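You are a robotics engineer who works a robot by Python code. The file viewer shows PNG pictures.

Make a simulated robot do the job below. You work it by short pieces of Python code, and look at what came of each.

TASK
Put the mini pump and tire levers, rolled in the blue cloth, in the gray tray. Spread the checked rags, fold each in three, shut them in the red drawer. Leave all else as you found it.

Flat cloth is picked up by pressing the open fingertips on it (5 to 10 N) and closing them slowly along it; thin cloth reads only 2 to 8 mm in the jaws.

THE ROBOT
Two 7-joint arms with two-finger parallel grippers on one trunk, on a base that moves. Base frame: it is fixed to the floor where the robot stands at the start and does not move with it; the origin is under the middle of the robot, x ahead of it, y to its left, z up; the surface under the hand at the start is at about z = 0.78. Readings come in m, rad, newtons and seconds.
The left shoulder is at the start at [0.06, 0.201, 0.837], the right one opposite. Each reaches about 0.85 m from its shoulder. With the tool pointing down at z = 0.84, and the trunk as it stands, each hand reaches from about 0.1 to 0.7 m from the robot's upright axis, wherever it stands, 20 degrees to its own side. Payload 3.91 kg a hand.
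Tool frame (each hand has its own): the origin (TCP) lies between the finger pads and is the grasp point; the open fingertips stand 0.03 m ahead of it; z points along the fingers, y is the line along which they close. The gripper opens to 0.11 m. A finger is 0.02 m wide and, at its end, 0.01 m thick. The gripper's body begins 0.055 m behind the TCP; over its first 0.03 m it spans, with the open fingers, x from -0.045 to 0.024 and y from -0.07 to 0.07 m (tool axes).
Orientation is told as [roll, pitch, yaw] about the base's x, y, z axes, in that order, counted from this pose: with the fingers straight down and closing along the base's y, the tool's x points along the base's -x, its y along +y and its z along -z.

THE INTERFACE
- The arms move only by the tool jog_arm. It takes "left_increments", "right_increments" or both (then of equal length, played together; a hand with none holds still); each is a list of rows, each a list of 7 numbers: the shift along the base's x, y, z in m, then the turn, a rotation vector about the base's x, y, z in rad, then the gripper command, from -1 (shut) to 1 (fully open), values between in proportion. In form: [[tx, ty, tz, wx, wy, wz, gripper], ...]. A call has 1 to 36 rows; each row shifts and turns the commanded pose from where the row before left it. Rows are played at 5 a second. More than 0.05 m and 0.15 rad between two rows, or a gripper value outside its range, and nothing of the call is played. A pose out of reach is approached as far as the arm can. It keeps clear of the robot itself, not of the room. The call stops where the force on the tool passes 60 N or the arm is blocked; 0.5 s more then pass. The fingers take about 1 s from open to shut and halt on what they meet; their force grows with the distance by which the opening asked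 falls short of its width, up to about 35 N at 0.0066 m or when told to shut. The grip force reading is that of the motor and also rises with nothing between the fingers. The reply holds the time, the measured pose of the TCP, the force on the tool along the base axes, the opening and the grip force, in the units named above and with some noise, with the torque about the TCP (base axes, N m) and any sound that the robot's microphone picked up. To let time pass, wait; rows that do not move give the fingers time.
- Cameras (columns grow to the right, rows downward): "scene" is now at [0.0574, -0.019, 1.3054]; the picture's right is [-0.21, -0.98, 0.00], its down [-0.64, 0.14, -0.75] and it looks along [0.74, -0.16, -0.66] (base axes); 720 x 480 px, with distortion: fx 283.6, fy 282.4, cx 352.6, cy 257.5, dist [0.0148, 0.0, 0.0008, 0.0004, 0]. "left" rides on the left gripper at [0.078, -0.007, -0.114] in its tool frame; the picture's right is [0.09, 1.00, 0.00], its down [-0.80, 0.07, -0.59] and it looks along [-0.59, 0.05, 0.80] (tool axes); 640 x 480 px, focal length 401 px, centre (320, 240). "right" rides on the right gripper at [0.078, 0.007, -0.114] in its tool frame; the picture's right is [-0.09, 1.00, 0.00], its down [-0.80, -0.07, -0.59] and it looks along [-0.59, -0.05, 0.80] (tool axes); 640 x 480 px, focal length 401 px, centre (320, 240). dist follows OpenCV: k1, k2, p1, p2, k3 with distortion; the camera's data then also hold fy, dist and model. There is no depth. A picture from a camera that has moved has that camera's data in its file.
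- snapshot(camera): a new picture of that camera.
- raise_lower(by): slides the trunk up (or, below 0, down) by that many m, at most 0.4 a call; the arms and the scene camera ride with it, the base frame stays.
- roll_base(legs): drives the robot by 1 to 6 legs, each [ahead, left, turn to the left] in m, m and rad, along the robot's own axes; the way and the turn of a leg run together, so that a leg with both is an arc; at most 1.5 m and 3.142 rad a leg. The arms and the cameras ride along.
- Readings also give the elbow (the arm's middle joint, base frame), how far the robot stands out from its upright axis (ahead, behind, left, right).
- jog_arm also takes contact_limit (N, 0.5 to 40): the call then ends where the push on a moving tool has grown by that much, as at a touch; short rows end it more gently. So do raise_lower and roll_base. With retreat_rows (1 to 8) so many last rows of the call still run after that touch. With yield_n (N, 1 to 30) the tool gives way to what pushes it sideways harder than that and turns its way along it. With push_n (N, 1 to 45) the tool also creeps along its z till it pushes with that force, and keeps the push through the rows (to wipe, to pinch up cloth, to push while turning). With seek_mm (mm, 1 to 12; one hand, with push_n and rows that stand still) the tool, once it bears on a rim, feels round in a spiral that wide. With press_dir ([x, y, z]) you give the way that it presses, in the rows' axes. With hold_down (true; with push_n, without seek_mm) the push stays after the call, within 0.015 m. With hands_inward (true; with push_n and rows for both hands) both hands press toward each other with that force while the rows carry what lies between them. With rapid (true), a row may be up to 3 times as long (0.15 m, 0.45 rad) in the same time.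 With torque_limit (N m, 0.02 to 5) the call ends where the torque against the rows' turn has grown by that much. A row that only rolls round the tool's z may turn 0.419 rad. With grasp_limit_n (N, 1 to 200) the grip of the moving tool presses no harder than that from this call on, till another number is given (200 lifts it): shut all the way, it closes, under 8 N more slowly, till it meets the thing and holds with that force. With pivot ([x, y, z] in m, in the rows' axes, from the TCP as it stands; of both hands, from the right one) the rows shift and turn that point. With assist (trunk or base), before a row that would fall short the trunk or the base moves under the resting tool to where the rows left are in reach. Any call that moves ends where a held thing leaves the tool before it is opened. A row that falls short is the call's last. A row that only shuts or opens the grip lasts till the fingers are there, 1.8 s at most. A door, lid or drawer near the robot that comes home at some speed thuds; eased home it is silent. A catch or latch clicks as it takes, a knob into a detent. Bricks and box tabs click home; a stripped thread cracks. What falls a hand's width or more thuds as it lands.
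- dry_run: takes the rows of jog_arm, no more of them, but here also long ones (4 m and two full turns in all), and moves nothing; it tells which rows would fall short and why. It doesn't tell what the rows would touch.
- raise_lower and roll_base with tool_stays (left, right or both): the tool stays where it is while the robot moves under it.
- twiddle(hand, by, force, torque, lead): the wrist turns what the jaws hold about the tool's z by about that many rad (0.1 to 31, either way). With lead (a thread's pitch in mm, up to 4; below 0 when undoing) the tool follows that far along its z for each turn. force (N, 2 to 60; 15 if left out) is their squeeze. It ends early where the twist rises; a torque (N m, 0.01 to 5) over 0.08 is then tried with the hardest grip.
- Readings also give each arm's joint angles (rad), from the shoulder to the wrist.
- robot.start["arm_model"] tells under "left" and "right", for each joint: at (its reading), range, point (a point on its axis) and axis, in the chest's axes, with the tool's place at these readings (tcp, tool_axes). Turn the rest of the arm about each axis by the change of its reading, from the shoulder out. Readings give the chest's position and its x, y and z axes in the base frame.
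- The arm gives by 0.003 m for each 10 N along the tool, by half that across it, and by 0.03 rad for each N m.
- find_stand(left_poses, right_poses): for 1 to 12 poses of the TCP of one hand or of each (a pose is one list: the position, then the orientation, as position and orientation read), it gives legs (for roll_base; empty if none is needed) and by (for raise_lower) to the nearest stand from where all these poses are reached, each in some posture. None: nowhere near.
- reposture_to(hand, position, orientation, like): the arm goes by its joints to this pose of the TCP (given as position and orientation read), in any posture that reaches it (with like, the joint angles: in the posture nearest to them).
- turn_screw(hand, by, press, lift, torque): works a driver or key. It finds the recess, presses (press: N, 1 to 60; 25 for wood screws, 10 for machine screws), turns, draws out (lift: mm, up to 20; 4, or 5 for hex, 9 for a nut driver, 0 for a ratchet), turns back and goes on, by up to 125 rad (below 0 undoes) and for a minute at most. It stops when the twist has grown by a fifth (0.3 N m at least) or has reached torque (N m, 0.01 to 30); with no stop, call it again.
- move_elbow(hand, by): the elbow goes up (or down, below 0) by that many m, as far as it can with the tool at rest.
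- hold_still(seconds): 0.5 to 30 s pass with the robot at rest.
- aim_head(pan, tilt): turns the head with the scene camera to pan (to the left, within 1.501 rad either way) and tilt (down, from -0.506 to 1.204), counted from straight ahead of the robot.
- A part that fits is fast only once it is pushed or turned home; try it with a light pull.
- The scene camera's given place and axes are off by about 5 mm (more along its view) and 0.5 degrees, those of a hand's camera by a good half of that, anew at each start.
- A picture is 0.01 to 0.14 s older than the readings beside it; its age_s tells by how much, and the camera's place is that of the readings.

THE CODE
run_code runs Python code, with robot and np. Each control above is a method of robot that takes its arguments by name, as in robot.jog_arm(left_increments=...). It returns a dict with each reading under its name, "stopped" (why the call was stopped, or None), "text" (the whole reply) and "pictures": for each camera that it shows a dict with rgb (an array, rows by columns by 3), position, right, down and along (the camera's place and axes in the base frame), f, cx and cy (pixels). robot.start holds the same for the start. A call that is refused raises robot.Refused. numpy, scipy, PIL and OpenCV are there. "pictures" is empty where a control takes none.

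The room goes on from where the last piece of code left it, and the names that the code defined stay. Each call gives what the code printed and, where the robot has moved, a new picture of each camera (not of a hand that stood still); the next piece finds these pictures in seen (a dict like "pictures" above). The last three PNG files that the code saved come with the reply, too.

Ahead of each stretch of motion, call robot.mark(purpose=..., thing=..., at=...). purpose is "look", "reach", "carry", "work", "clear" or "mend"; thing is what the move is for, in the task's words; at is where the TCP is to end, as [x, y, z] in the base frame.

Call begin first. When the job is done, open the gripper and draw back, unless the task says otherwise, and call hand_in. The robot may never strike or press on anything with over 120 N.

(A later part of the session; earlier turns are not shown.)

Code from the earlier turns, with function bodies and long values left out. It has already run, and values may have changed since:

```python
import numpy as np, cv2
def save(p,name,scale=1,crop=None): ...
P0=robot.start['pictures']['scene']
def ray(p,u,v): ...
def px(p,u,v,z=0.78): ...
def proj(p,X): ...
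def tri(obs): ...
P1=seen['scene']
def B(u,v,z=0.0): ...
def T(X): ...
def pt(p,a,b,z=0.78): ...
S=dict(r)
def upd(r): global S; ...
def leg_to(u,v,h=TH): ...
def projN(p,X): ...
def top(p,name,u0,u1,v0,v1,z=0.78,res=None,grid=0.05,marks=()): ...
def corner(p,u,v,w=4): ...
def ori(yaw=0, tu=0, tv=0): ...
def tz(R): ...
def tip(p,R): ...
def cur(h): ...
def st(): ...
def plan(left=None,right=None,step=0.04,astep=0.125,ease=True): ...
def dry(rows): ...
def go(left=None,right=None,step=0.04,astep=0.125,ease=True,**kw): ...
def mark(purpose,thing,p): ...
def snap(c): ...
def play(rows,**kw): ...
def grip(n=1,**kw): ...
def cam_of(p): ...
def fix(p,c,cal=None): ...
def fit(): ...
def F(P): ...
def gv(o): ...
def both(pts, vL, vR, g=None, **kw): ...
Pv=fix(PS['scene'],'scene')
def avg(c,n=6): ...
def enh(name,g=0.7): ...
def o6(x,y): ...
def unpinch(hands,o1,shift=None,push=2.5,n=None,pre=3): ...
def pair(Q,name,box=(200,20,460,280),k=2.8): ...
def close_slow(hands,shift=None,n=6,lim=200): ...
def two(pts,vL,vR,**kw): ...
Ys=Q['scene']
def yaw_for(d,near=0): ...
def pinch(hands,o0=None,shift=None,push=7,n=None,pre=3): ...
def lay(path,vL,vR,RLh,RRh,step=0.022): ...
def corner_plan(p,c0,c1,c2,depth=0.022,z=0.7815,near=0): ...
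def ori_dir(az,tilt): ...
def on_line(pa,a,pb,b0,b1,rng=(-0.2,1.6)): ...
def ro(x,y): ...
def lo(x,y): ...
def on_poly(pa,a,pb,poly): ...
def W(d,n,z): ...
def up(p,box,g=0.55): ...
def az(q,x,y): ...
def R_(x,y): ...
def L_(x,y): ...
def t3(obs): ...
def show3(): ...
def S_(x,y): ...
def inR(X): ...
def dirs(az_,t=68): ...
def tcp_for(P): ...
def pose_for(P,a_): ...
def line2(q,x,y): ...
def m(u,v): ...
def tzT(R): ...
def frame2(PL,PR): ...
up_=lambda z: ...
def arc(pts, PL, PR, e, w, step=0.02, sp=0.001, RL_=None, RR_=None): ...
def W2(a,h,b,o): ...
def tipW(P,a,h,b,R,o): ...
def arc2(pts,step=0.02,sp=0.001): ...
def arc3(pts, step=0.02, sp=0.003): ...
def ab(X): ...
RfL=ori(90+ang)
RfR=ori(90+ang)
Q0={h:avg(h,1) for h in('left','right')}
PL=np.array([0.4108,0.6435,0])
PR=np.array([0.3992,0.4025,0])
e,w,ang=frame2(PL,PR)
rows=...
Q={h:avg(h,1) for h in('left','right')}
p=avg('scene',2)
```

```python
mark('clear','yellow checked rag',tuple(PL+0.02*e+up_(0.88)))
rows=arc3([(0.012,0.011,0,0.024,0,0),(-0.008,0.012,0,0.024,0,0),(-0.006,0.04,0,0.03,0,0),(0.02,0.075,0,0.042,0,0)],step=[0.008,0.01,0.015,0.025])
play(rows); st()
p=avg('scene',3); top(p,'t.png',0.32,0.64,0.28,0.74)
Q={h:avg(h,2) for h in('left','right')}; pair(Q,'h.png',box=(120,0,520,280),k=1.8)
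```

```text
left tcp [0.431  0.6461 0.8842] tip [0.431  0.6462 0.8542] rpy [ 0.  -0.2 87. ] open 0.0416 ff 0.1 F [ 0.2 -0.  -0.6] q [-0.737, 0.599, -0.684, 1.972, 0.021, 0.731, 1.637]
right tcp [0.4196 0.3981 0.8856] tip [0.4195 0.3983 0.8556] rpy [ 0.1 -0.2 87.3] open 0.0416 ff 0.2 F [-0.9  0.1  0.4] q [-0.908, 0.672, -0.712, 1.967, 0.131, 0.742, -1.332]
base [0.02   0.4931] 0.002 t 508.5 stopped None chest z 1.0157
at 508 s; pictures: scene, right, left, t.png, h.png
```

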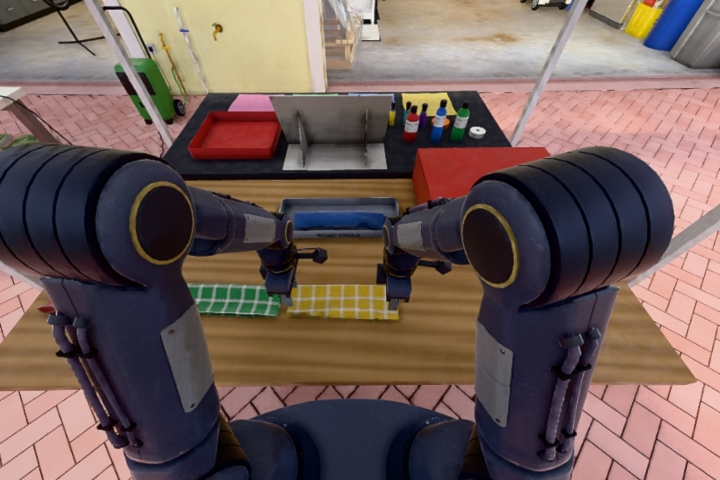

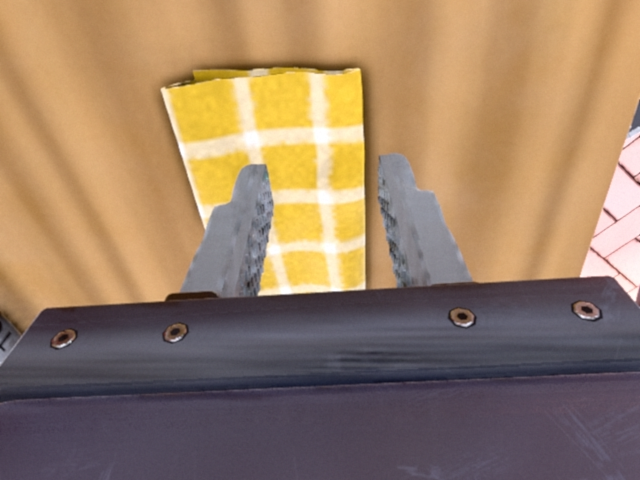

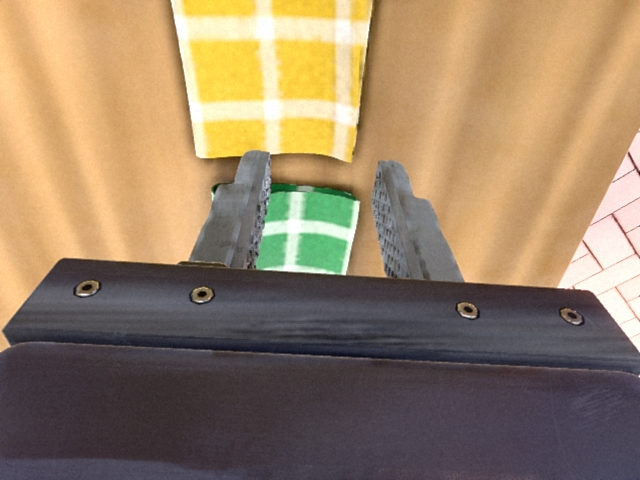

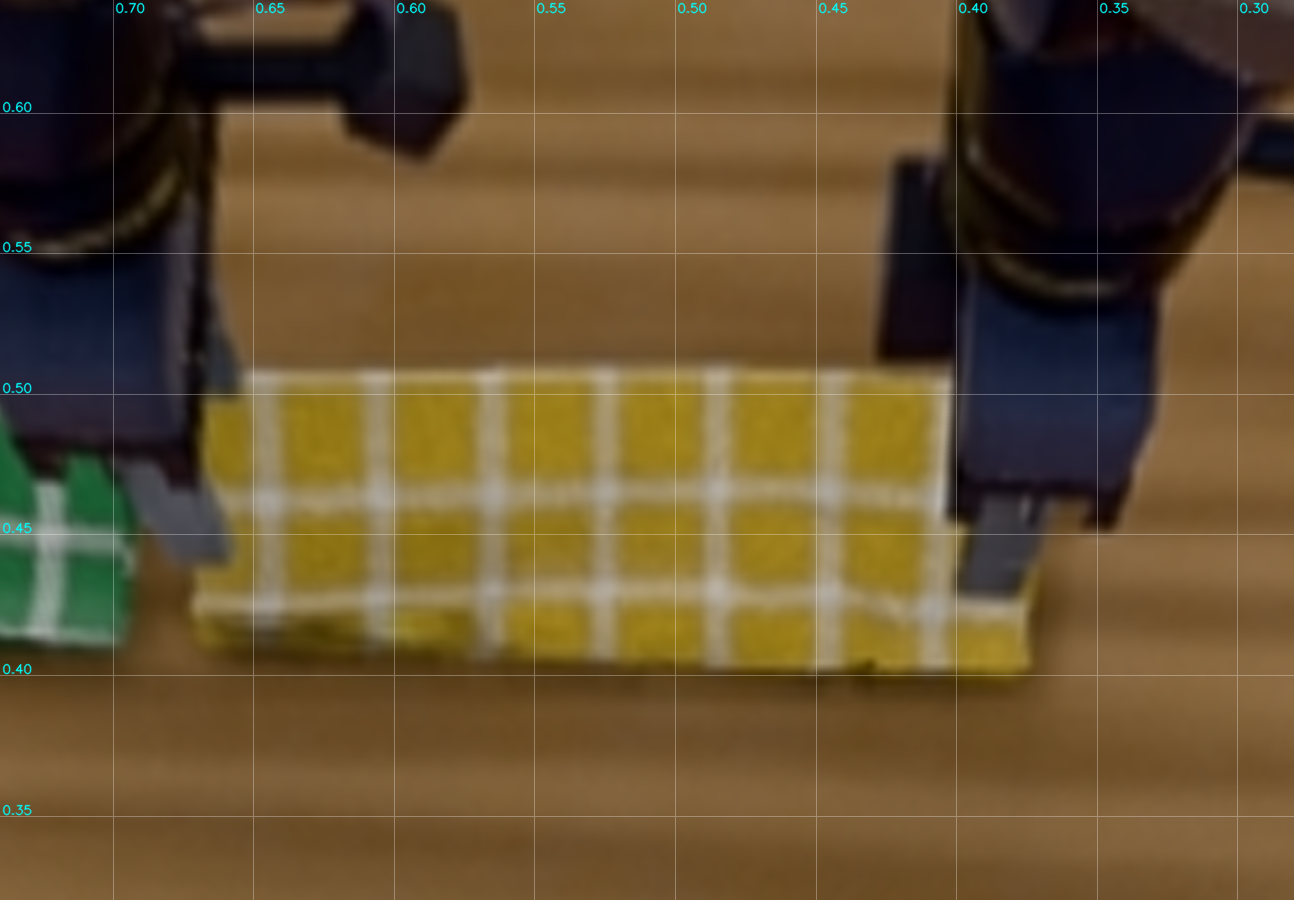

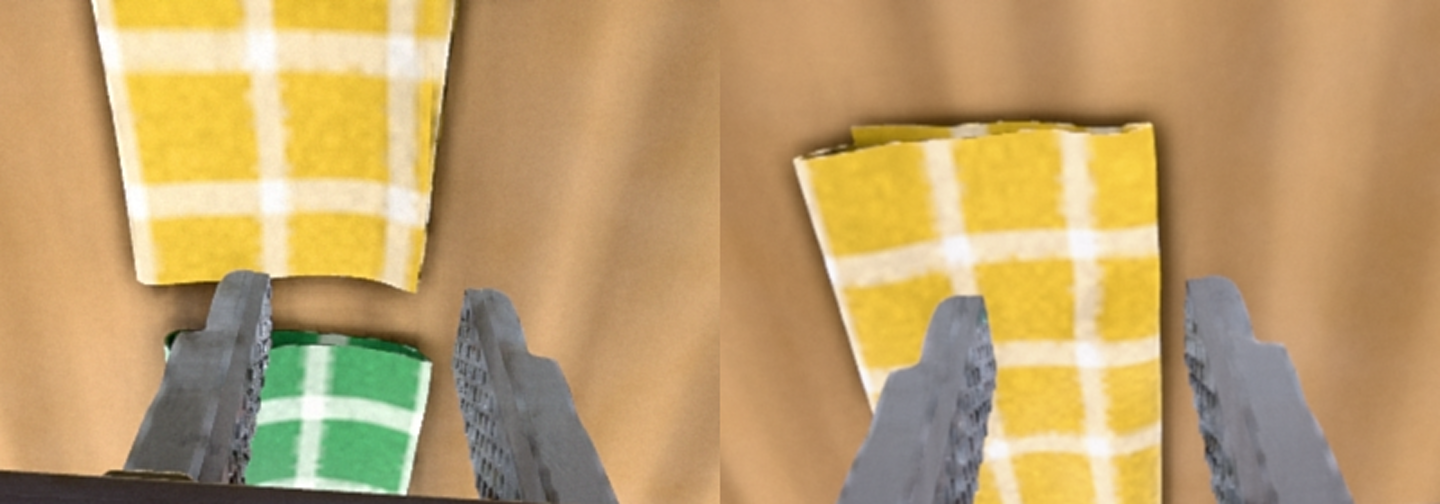

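```python
save(P0,'a.png',7,crop=(250,150,450,280)); save(P1,'b.png',5,crop=(460,170,720,410))
```

```text
at 508 s; pictures: a.png, b.png
```

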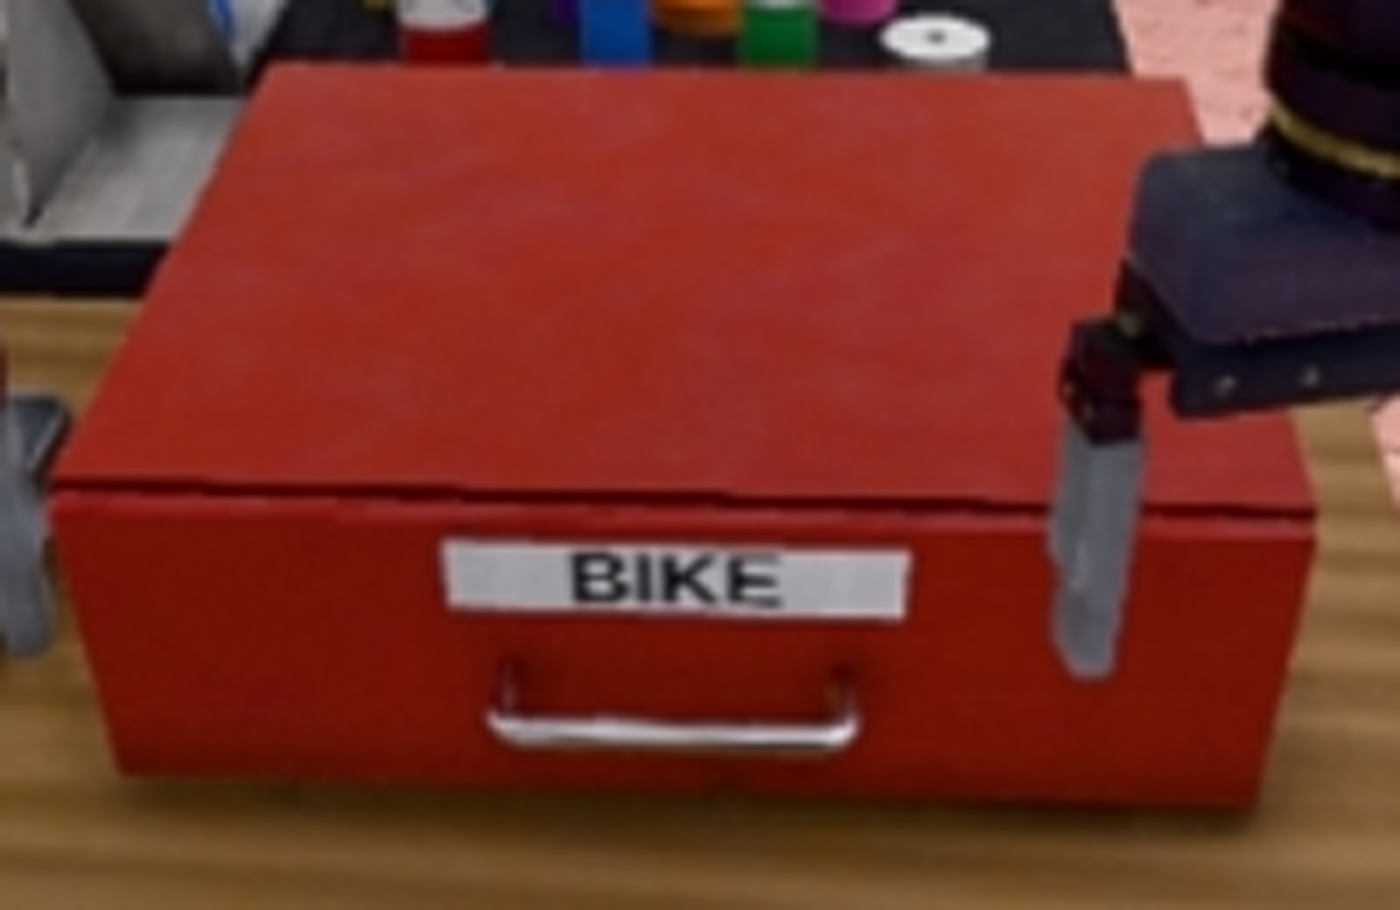

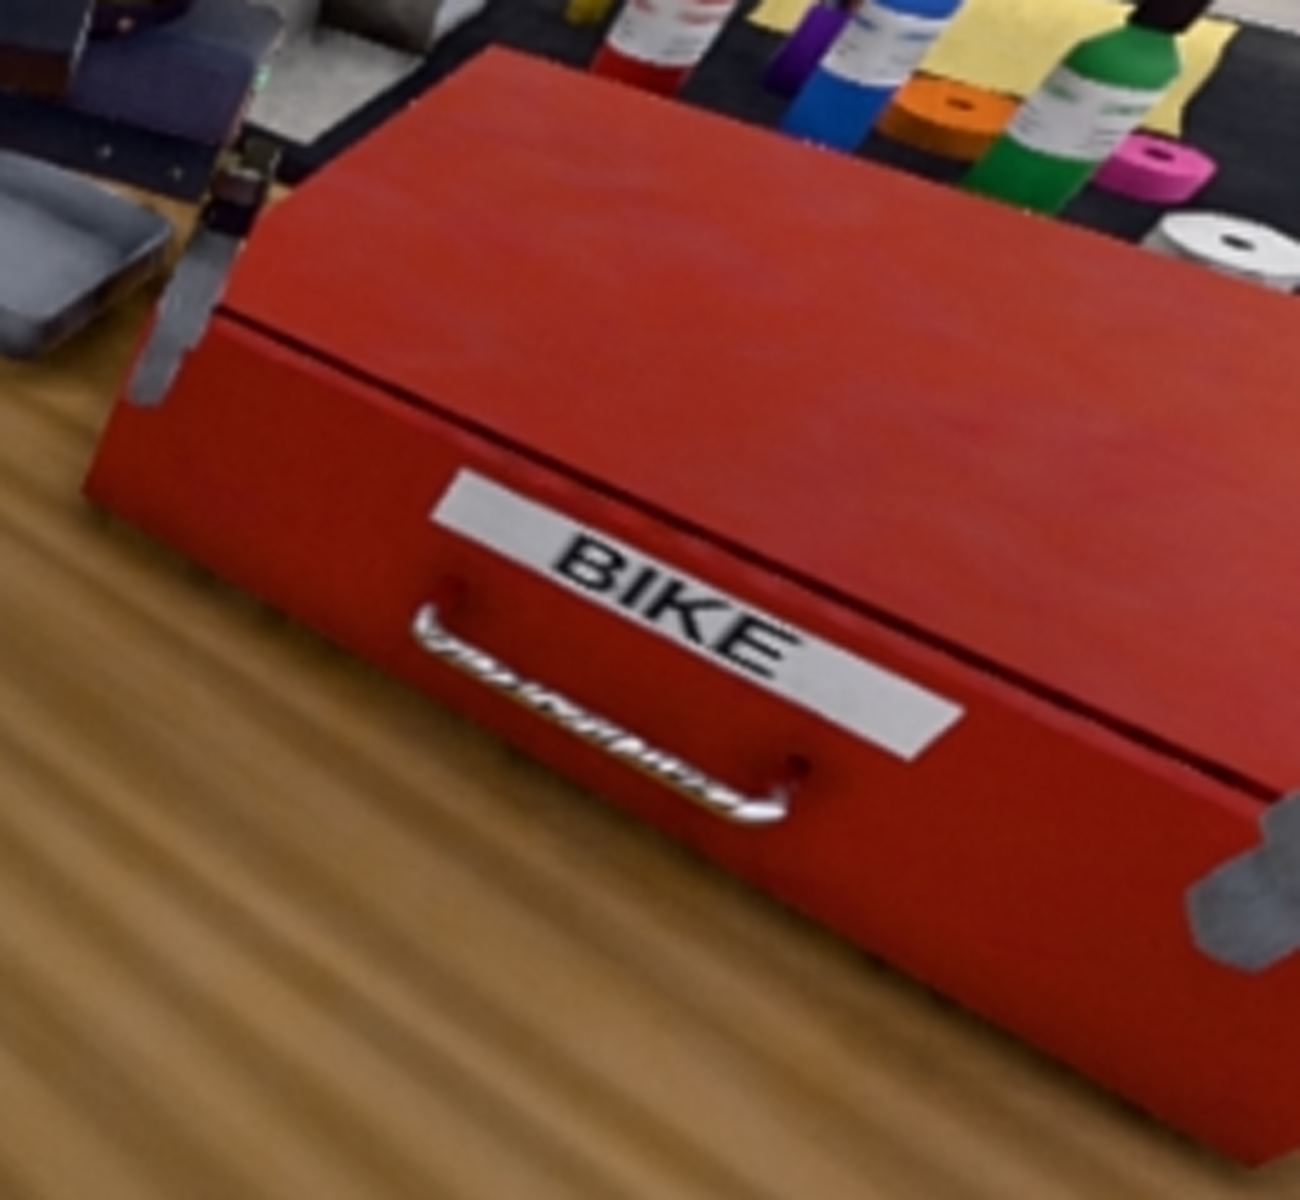

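```python
save(Ys,'a.png',7,crop=(460,135,660,265)); save(Pv,'b.png',7,crop=(250,150,450,280))
```

```text
at 508 s; pictures: a.png, b.png
```

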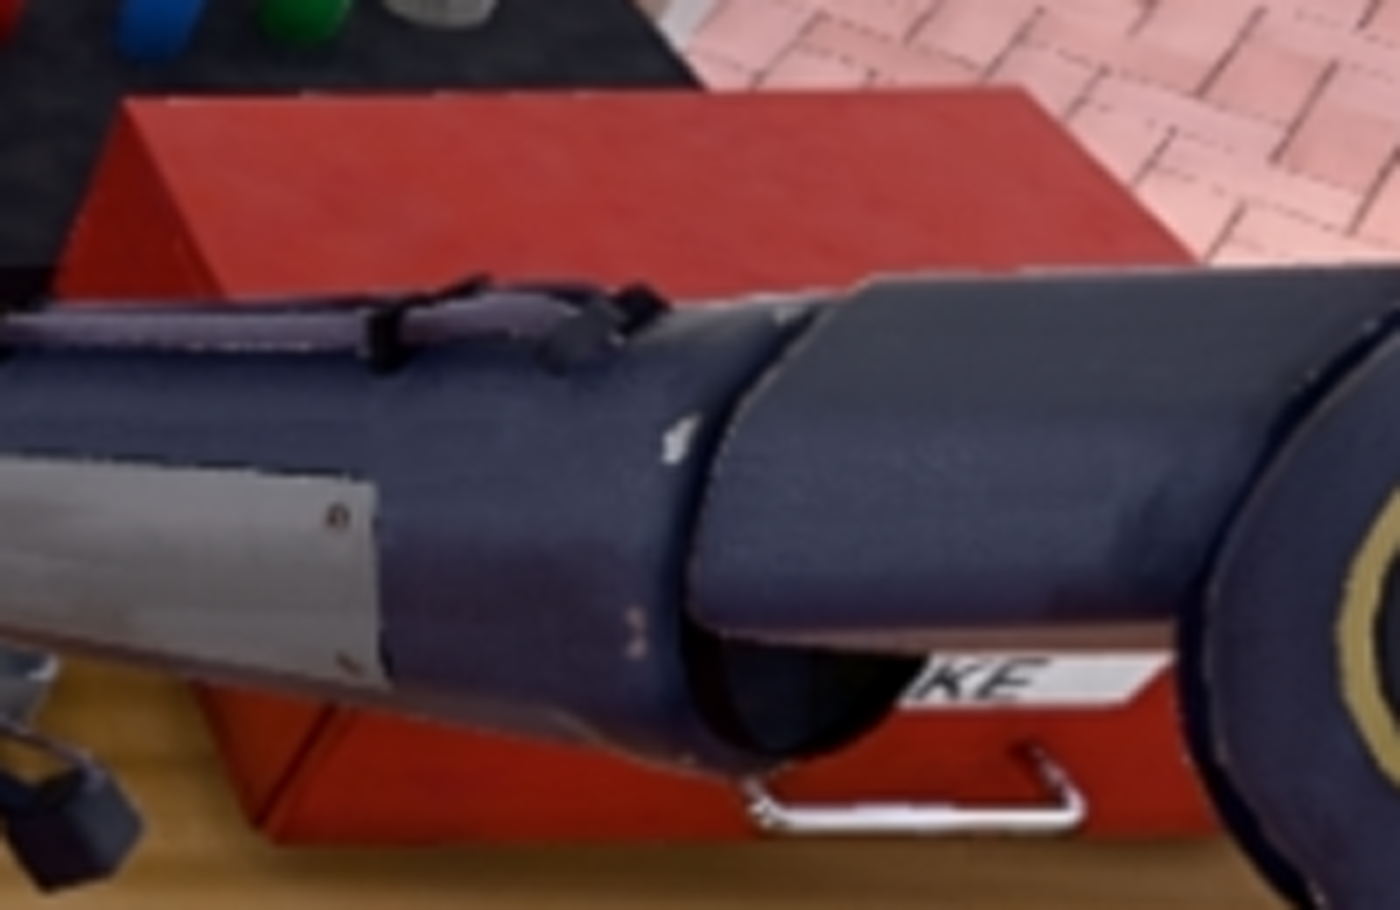

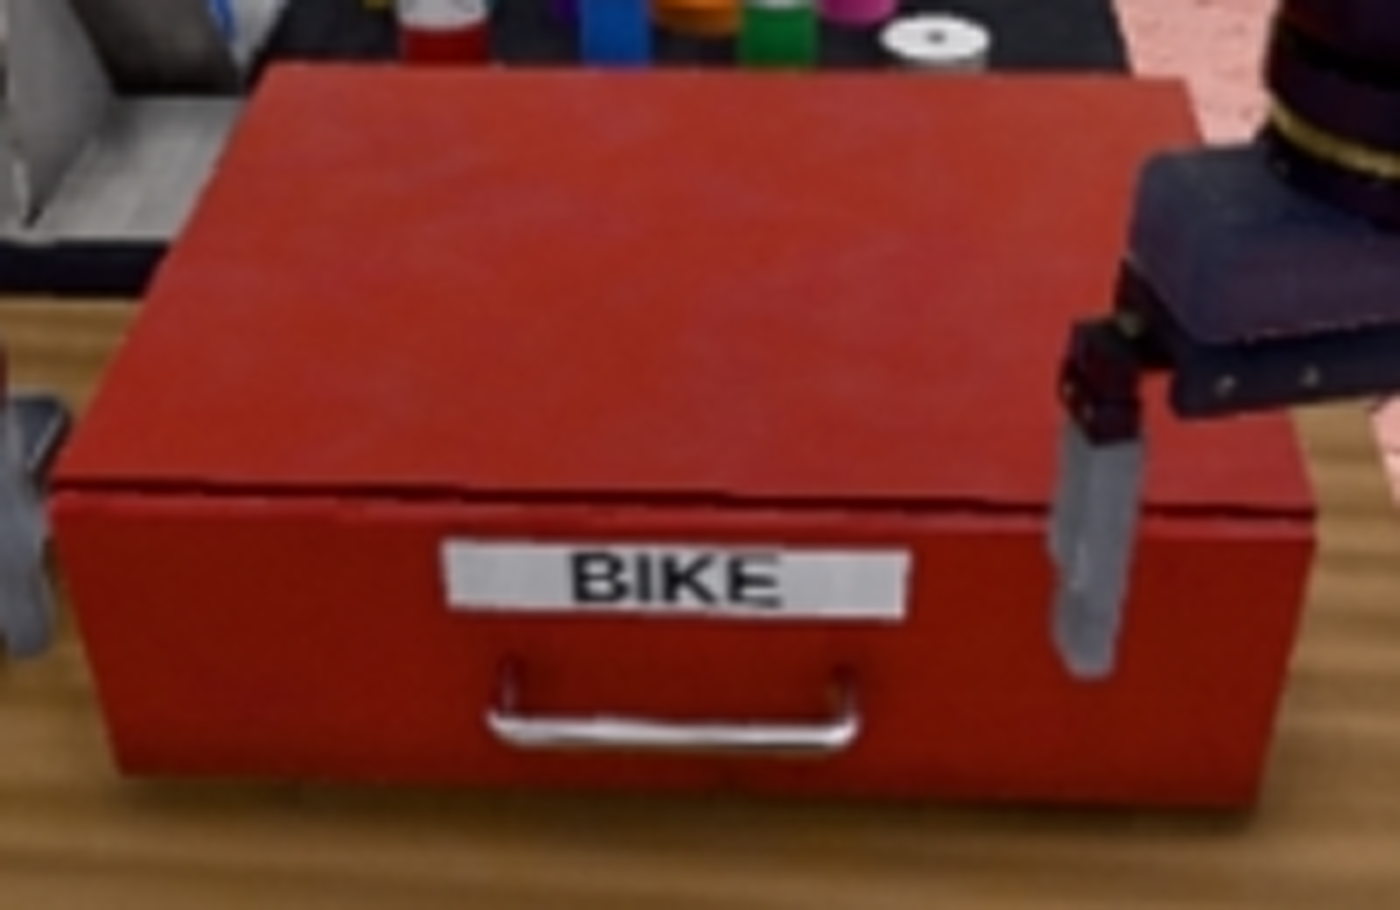

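```python
A_=lambda x,y:(460+x/7-0.5,135+y/7-0.5); B_=lambda x,y:(250+x/7-0.5,150+y/7-0.5)
for nm,a_,b_ in [('bar L',(778,818),(505,730)),('bar R',(1072,815),(848,737)),('post R root',(1030,752),(845,680)),('label BR',(1130,706),(905,619)),('front BL',(275,845),(120,773)),('top back L',(125,98),(268,65)),('top back R',(1022,87),(1183,80))]:
    print(nm,t3([(Ys,*A_(*a_)),(Pv,*B_(*b_))]))
def on_u(q,x,y,u):
    c_=T(q['position']); d_=T(np.array(q['position'])+np.array(ray(q,x,y)))-c_; return np.round(c_+d_*(u-c_[0])/d_[0],4)
for xy in [(52,512),(1313,540),(120,773),(1255,808)]: print(xy,on_u(Pv,*B_(*xy),0.612))
for xy in [(52,480),(1313,508)]: print(xy,on_u(Pv,*B_(*xy),0.628))
```

```text
bar L (array([0.577 , 0.1023, 0.8533]), [[-0.1, 0.4], [0.1, -0.5]])
bar R (array([ 0.5822, -0.0164,  0.8499]), [[0.0, 0.0], [0.0, -0.1]])
post R root (array([ 0.6126, -0.0152,  0.8517]), [[-0.1, 0.3], [0.1, -0.4]])
label BR (array([ 0.6133, -0.0349,  0.8791]), [[-0.1, 0.2], [0.1, -0.3]])
front BL (array([0.614 , 0.2613, 0.7909]), [[-0.0, 0.1], [0.0, -0.2]])
top back L (array([0.9872, 0.2694, 0.9176]), [[-0.2, 0.5], [0.1, -0.5]])
top back R (array([ 0.9891, -0.1683,  0.9183]), [[-0.2, 0.3], [0.1, -0.4]])
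(52, 512) [0.612  0.2591 0.9136]
(1313, 540) [ 0.612  -0.1674  0.9181]
(120, 773) [0.612  0.2605 0.7923]
(1255, 808) [ 0.612  -0.1697  0.7959]
(52, 480) [0.628  0.2636 0.9158]
(1313, 508) [ 0.628  -0.1696  0.9201]
at 508 s; pictures: none, as the robot has not moved
```

```python
RH=ori(90,-12); H=np.array([0.579,0.043,0.852]); dH=tz(RH); print(dH)
Hg=H-0.014*dH+np.array([-0.002,0,0])
mark('reach','red drawer',tuple(Hg))
rows=plan(left=[((0.445,0.645,0.89),ori(45),0.042),((0.455,0.636,0.885),ori(0),0.042)],right=[((0.49,0.22,0.92),ori(90,-6),0.03),(Hg-0.05*dH,RH,0.024)],step=0.04)
print(dry(rows)['text'][:300])
r2=plan(right=[((0.49,0.22,0.92),ori(90,-6),0.03),(Hg-0.05*dH,RH,0.024),(Hg,RH,0.024),(Hg+np.array([-0.29,0,0]),RH,0.024)],step=0.045); print(len(r2['right']),dry(r2)['text'][:300])
```

```text
[ 0.2079  0.     -0.9781]
every row is in reach
29 every row is in reach
at 508 s; pictures: scene
```

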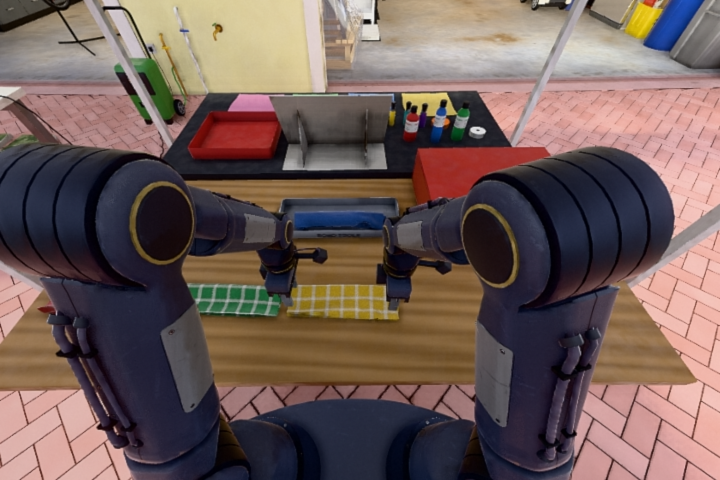

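```python
play(rows); st()
Rh=avg('right',3); save(Rh,'r.png',2,crop=(0,0,640,300))
for nm,X in [('bar L',(0.579,0.1023,0.852)),('bar R',(0.579,-0.0164,0.852)),('bar C',(0.579,0.043,0.852)),('root R',(0.6126,-0.0152,0.852))]: print(nm,np.round(proj(Rh,B(*X))*2))
```

```text
left tcp [0.4549 0.6351 0.8845] tip [0.4548 0.6351 0.8545] rpy [-0.1  0.1  0.1] open 0.0416 ff 0.1 F [ 0.2 -0.1 -0.1] q [-0.426, 0.569, -0.276, 1.881, -0.274, 0.794, 0.387]
right tcp [0.5637 0.0431 0.9141] tip [0.5701 0.043  0.8848] rpy [-12.2   0.2  89.9] open 0.0255 ff 0.0 F [-0.4  0.3  0.5] q [0.056, 0.644, -0.604, 1.333, 0.192, 0.89, -2.196]
base [0.02   0.4931] 0.002 t 511.6 stopped None chest z 1.0154
bar L [650. 494.]
bar R [599.   2.]
bar C [629. 294.]
root R [439.  22.]
at 512 s; pictures: scene, right, left, r.png
```

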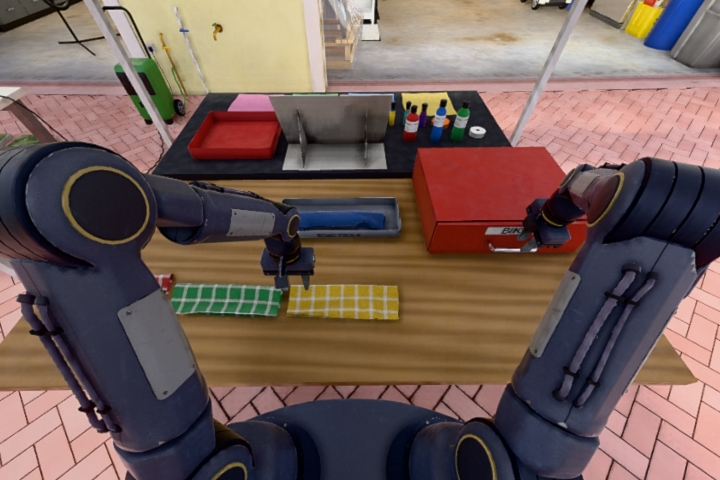

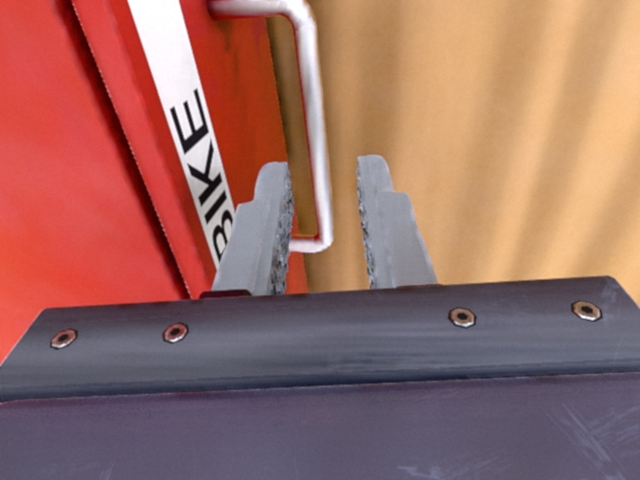

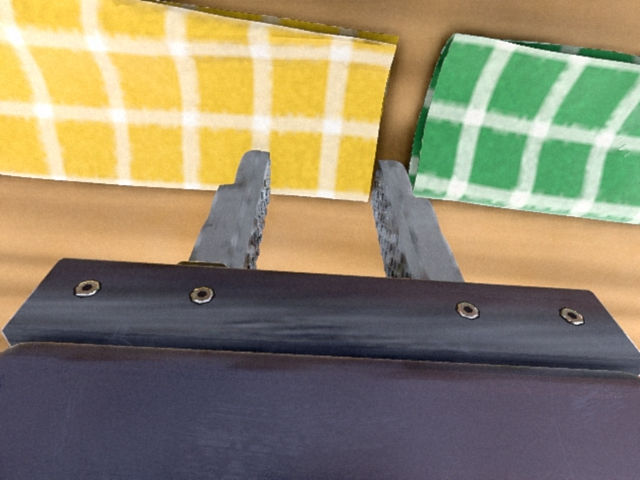

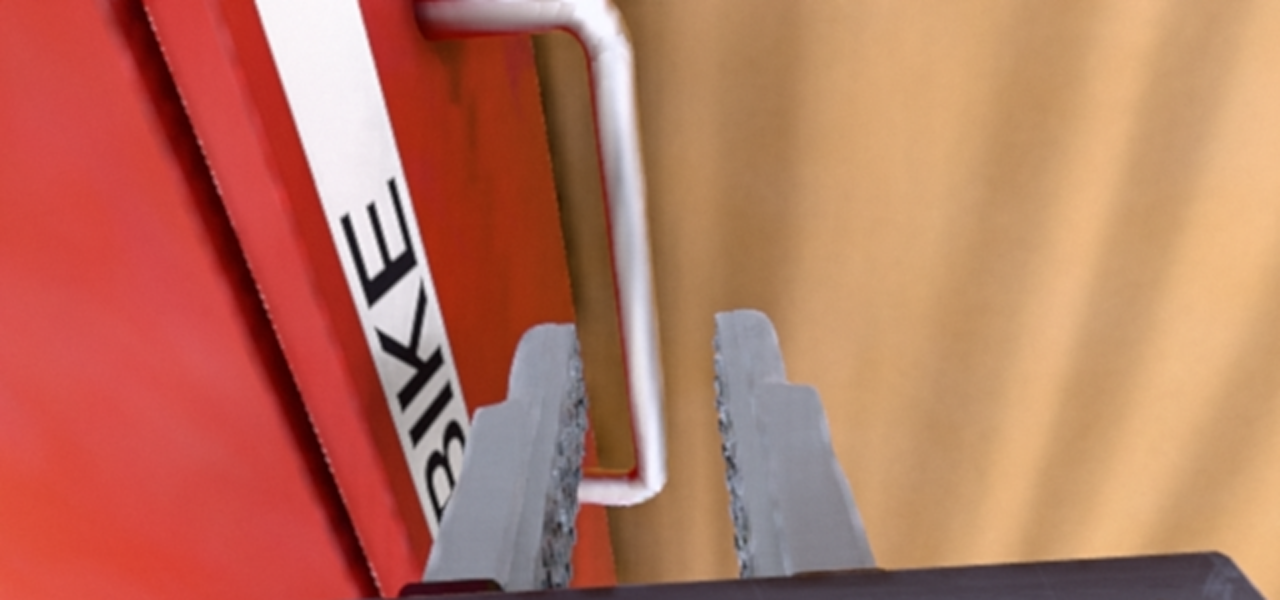

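```python
go(right=[(Hg+np.array([0.001,0,0]),RH,0.024)],step=0.015,contact_limit=6); st()
mark('work','red drawer',tuple(Hg+np.array([-0.27,0,0])))
grip(right=0.0,grasp_limit_n=200); st()
r=play({'right':[[*map(float,B(-0.008,0,0)),0,0,0,-1.0]]*5},contact_limit=30); st()
print(np.round(T(np.array(S['right_force'])),1))
p=avg('scene',2); save(p,'s.png',5,crop=(400,130,620,290))
```

```text
left tcp [0.4549 0.635  0.8846] tip [0.4548 0.635  0.8546] rpy [-0.1  0.1  0.2] open 0.0416 ff 0.0 F [ 0.3 -0.1 -0.1] q [-0.428, 0.569, -0.278, 1.881, -0.274, 0.794, 0.389]
right tcp [0.575  0.0434 0.8665] tip [0.5813 0.0435 0.8372] rpy [-12.1  -0.3  89.8] open 0.0255 ff 0.0 F [-0.7  0.3  0.6] q [0.11, 0.744, -0.574, 1.318, 0.251, 0.812, -2.229]
base [0.02   0.4931] 0.002 t 514.6 stopped None chest z 1.0157
left tcp [0.455  0.6351 0.8845] tip [0.4549 0.635  0.8545] rpy [-0.1  0.1  0.2] open 0.0416 ff 0.0 F [ 0.2  0.1 -0.1] q [-0.428, 0.569, -0.278, 1.881, -0.274, 0.792, 0.391]
right tcp [0.5773 0.0438 0.8673] tip [0.5837 0.0438 0.838 ] rpy [-12.2   0.1  90.7] open 0.0098 ff 35.6 F [ 3.5 -0.4  1.5] q [0.11, 0.745, -0.572, 1.312, 0.246, 0.813, -2.239]
base [0.0201 0.4932] 0.002 t 515.6 stopped None chest z 1.0158
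left tcp [0.4551 0.6347 0.8845] tip [0.455  0.6346 0.8545] rpy [-0.1  0.1  0.2] open 0.0416 ff 0.1 F [ 0.3 -0.3 -0.2] q [-0.428, 0.567, -0.278, 1.883, -0.274, 0.792, 0.391]
right tcp [0.5401 0.0435 0.8672] tip [0.5467 0.0435 0.8379] rpy [-12.8   0.2  90.8] open 0.0098 ff 34.8 F [11.6 -2.4  0.6] q [0.11, 0.648, -0.569, 1.478, 0.227, 0.724, -2.283]
base [0.02   0.4931] 0.002 t 517.5 stopped None chest z 1.0157
[11.6 -2.4  0.6]
at 518 s; pictures: scene, right, s.png
```

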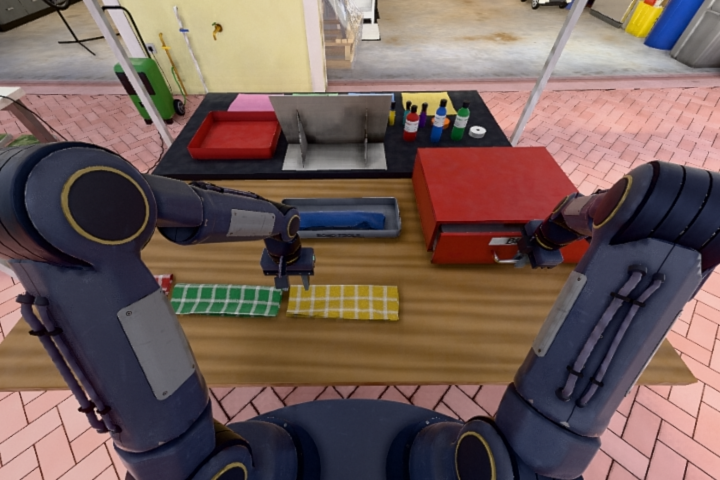

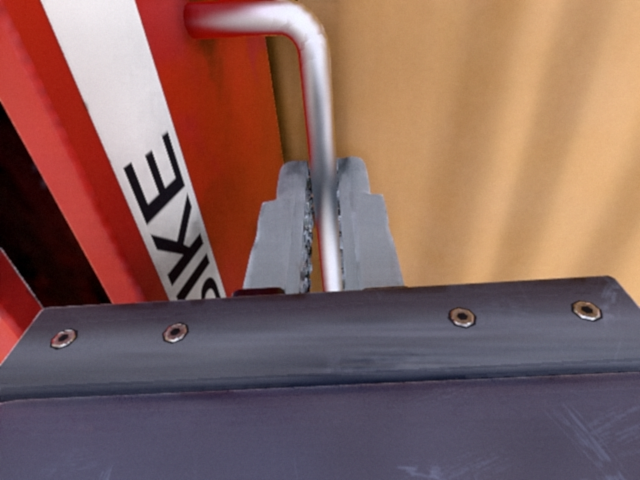

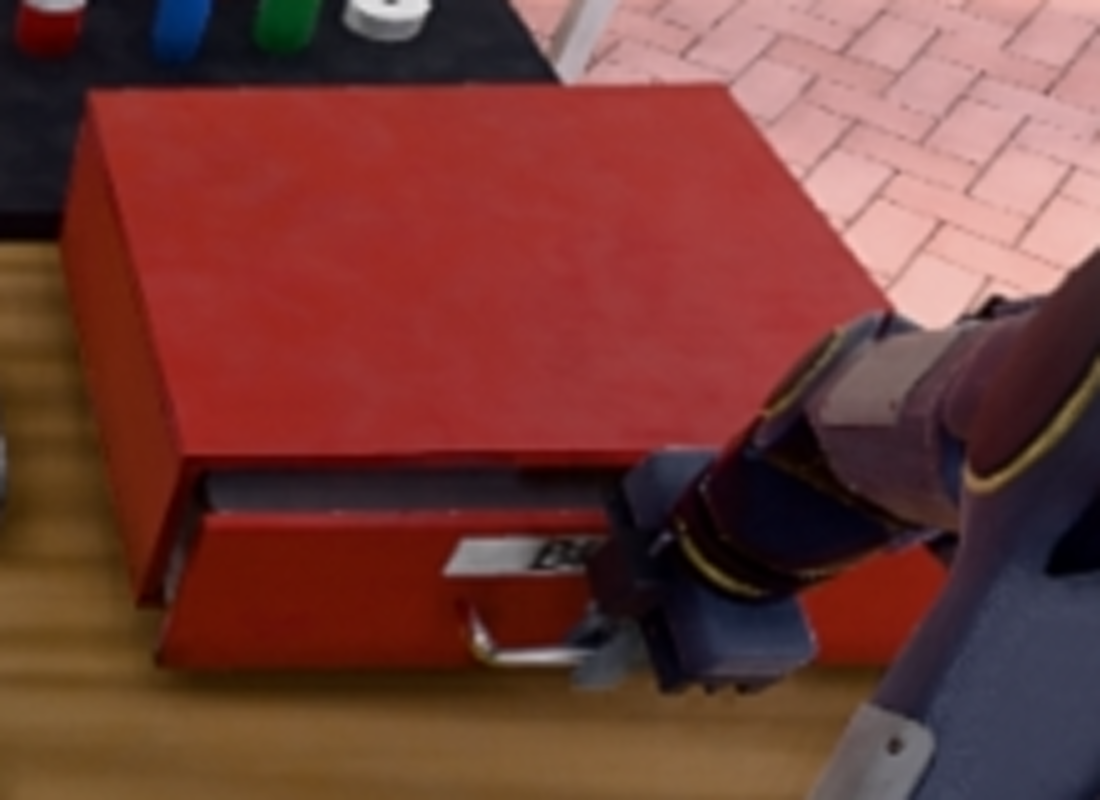

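```python
dv=B(-1,-0.012,0)
steps=[0.008,0.016]+[0.02]*5+[0.014,0.008]
r=play({'right':[[*map(float,dv*s_),0,0,0,-1.0] for s_ in steps]}); st()
r=play({'right':[[*map(float,dv*0.005),0,0,0,-1.0]]*19},contact_limit=9); st()
p=avg('scene',3); save(p,'s.png',4,crop=(400,130,700,380))
```

```text
left tcp [0.4556 0.6352 0.8846] tip [0.4555 0.6352 0.8546] rpy [-0.1  0.1  0.2] open 0.0416 ff 0.1 F [ 0.4 -0.2 -0.2] q [-0.426, 0.569, -0.278, 1.88, -0.274, 0.794, 0.389]
right tcp [0.3946 0.042  0.8672] tip [0.4012 0.0417 0.8379] rpy [-12.7   0.7  90.8] open 0.0098 ff 35.3 F [11.8  0.   0.5] q [0.164, 0.33, -0.616, 1.951, 0.154, 0.513, -2.457]
base [0.02   0.4931] 0.002 t 519.8 stopped None chest z 1.0158
left tcp [0.4555 0.6352 0.8847] tip [0.4554 0.6351 0.8547] rpy [-0.1  0.1  0.2] open 0.0416 ff 0.2 F [ 0.6 -0.3 -0.1] q [-0.426, 0.571, -0.278, 1.88, -0.274, 0.794, 0.389]
right tcp [0.2993 0.0408 0.8671] tip [0.3059 0.0406 0.8378] rpy [-12.6   0.6  90.8] open 0.0098 ff 34.6 F [11.9  0.1  0.6] q [0.267, 0.136, -0.682, 2.169, 0.131, 0.452, -2.656]
base [0.02   0.4931] 0.002 t 524.0 stopped None chest z 1.0161
at 524 s; pictures: scene, right, s.png
```

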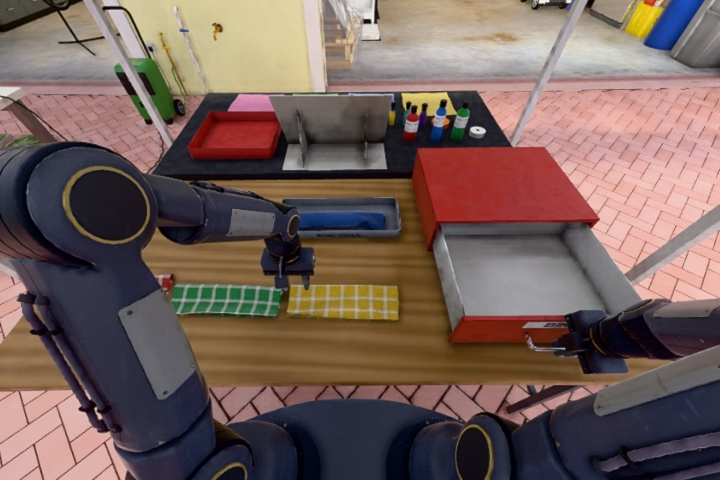

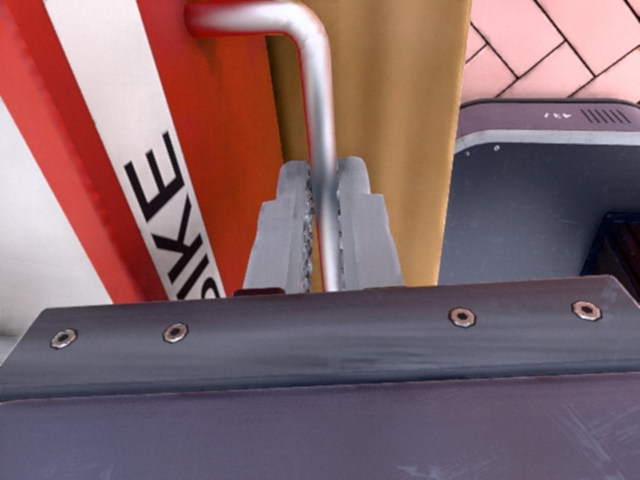

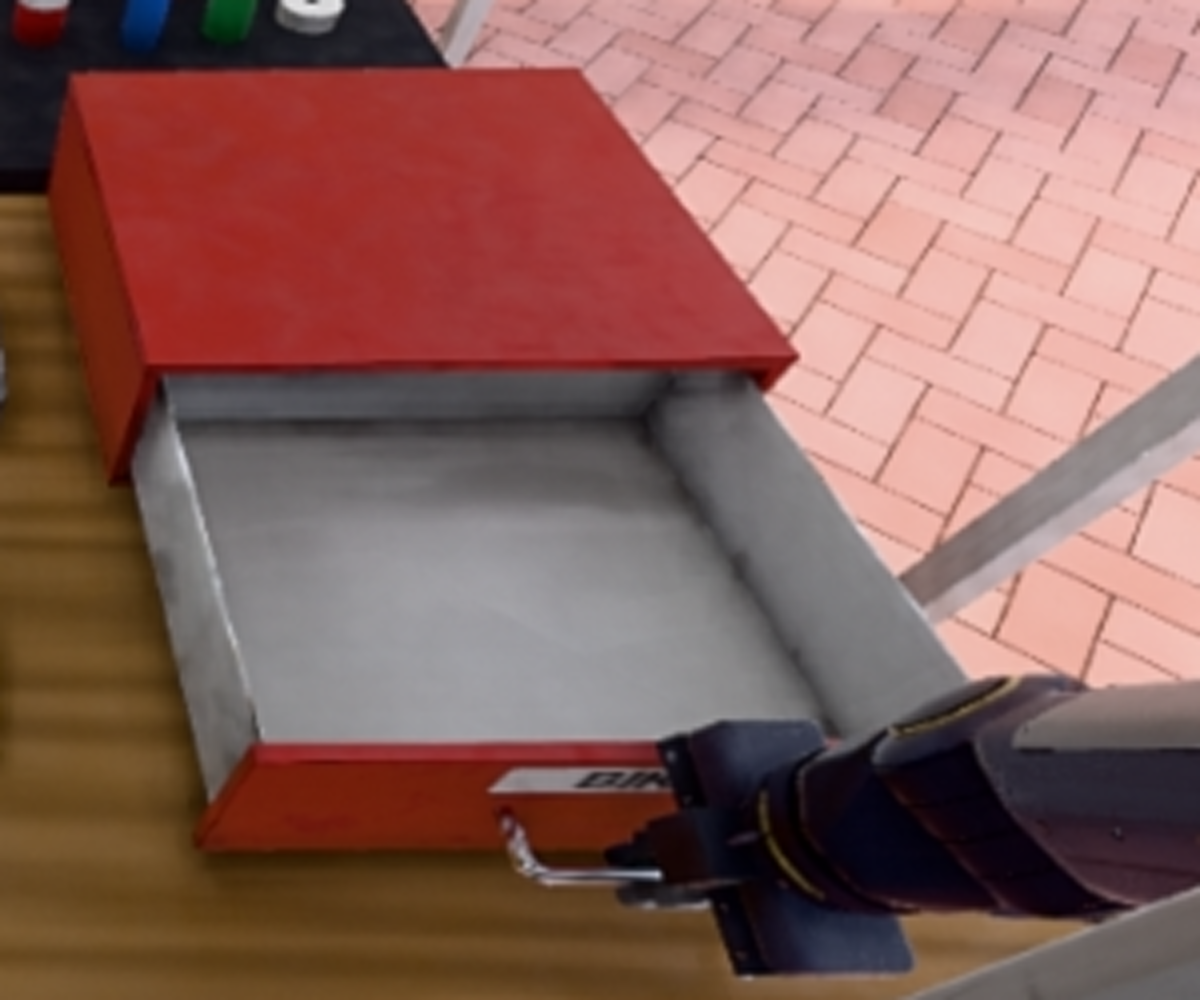

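```python
PL=np.array([0.459,0.633,0]);PR=np.array([0.454,0.410,0]); e,w,ang=frame2(PL,PR); print(ang)
mark('reach','yellow checked rag',tuple(PR+up_(0.815)))
ph,Rh_=cur('right'); ph=ph-np.array([-0.002,0,0])
Rc=ori(ang)
rows=plan(right=[(ph,RH,0.024),(ph-0.05*dH,RH,0.024),((0.31,0.12,0.975),ori(75,-6),0.03),((0.41,0.33,0.965),ori(25),0.046),(PR+up_(0.90),Rc,0.046),(PR+up_(0.85),Rc,0.046)],
          left=[None,None,None,None,(PL+up_(0.87),Rc,0.046),(PL+up_(0.85),Rc,0.046)],step=[0.01,0.02,0.035,0.04,0.035,0.025])
print(len(rows['right']),dry(rows)['text'][:300])
play(rows); st()
p=avg('scene',3); Pd=p
Q={h:avg(h,2) for h in('left','right')}; pair(Q,'h.png',box=(60,0,580,280),k=1.4)
save(p,'s.png',6,crop=(240,200,460,350))
```

```text
-1.2844435218007784
21 every row is in reach
left tcp [0.4586 0.6333 0.8499] tip [0.4586 0.6334 0.8199] rpy [ 0.2  0.  -1.6] open 0.0458 ff 0.0 F [ 0.1  0.1 -0.4] q [-0.398, 0.658, -0.274, 1.885, -0.286, 0.698, 0.374]
right tcp [0.4489 0.411  0.8489] tip [0.449  0.4112 0.8189] rpy [ 0.4 -0.2 -2.3] open 0.0458 ff 0.2 F [-0.8 -0.2  0.4] q [-0.377, 0.7, -0.063, 1.874, -0.438, 0.724, 0.719]
base [0.02   0.4931] 0.002 t 528.6 stopped None chest z 1.0161
at 529 s; pictures: scene, right, left, h.png, s.png
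```

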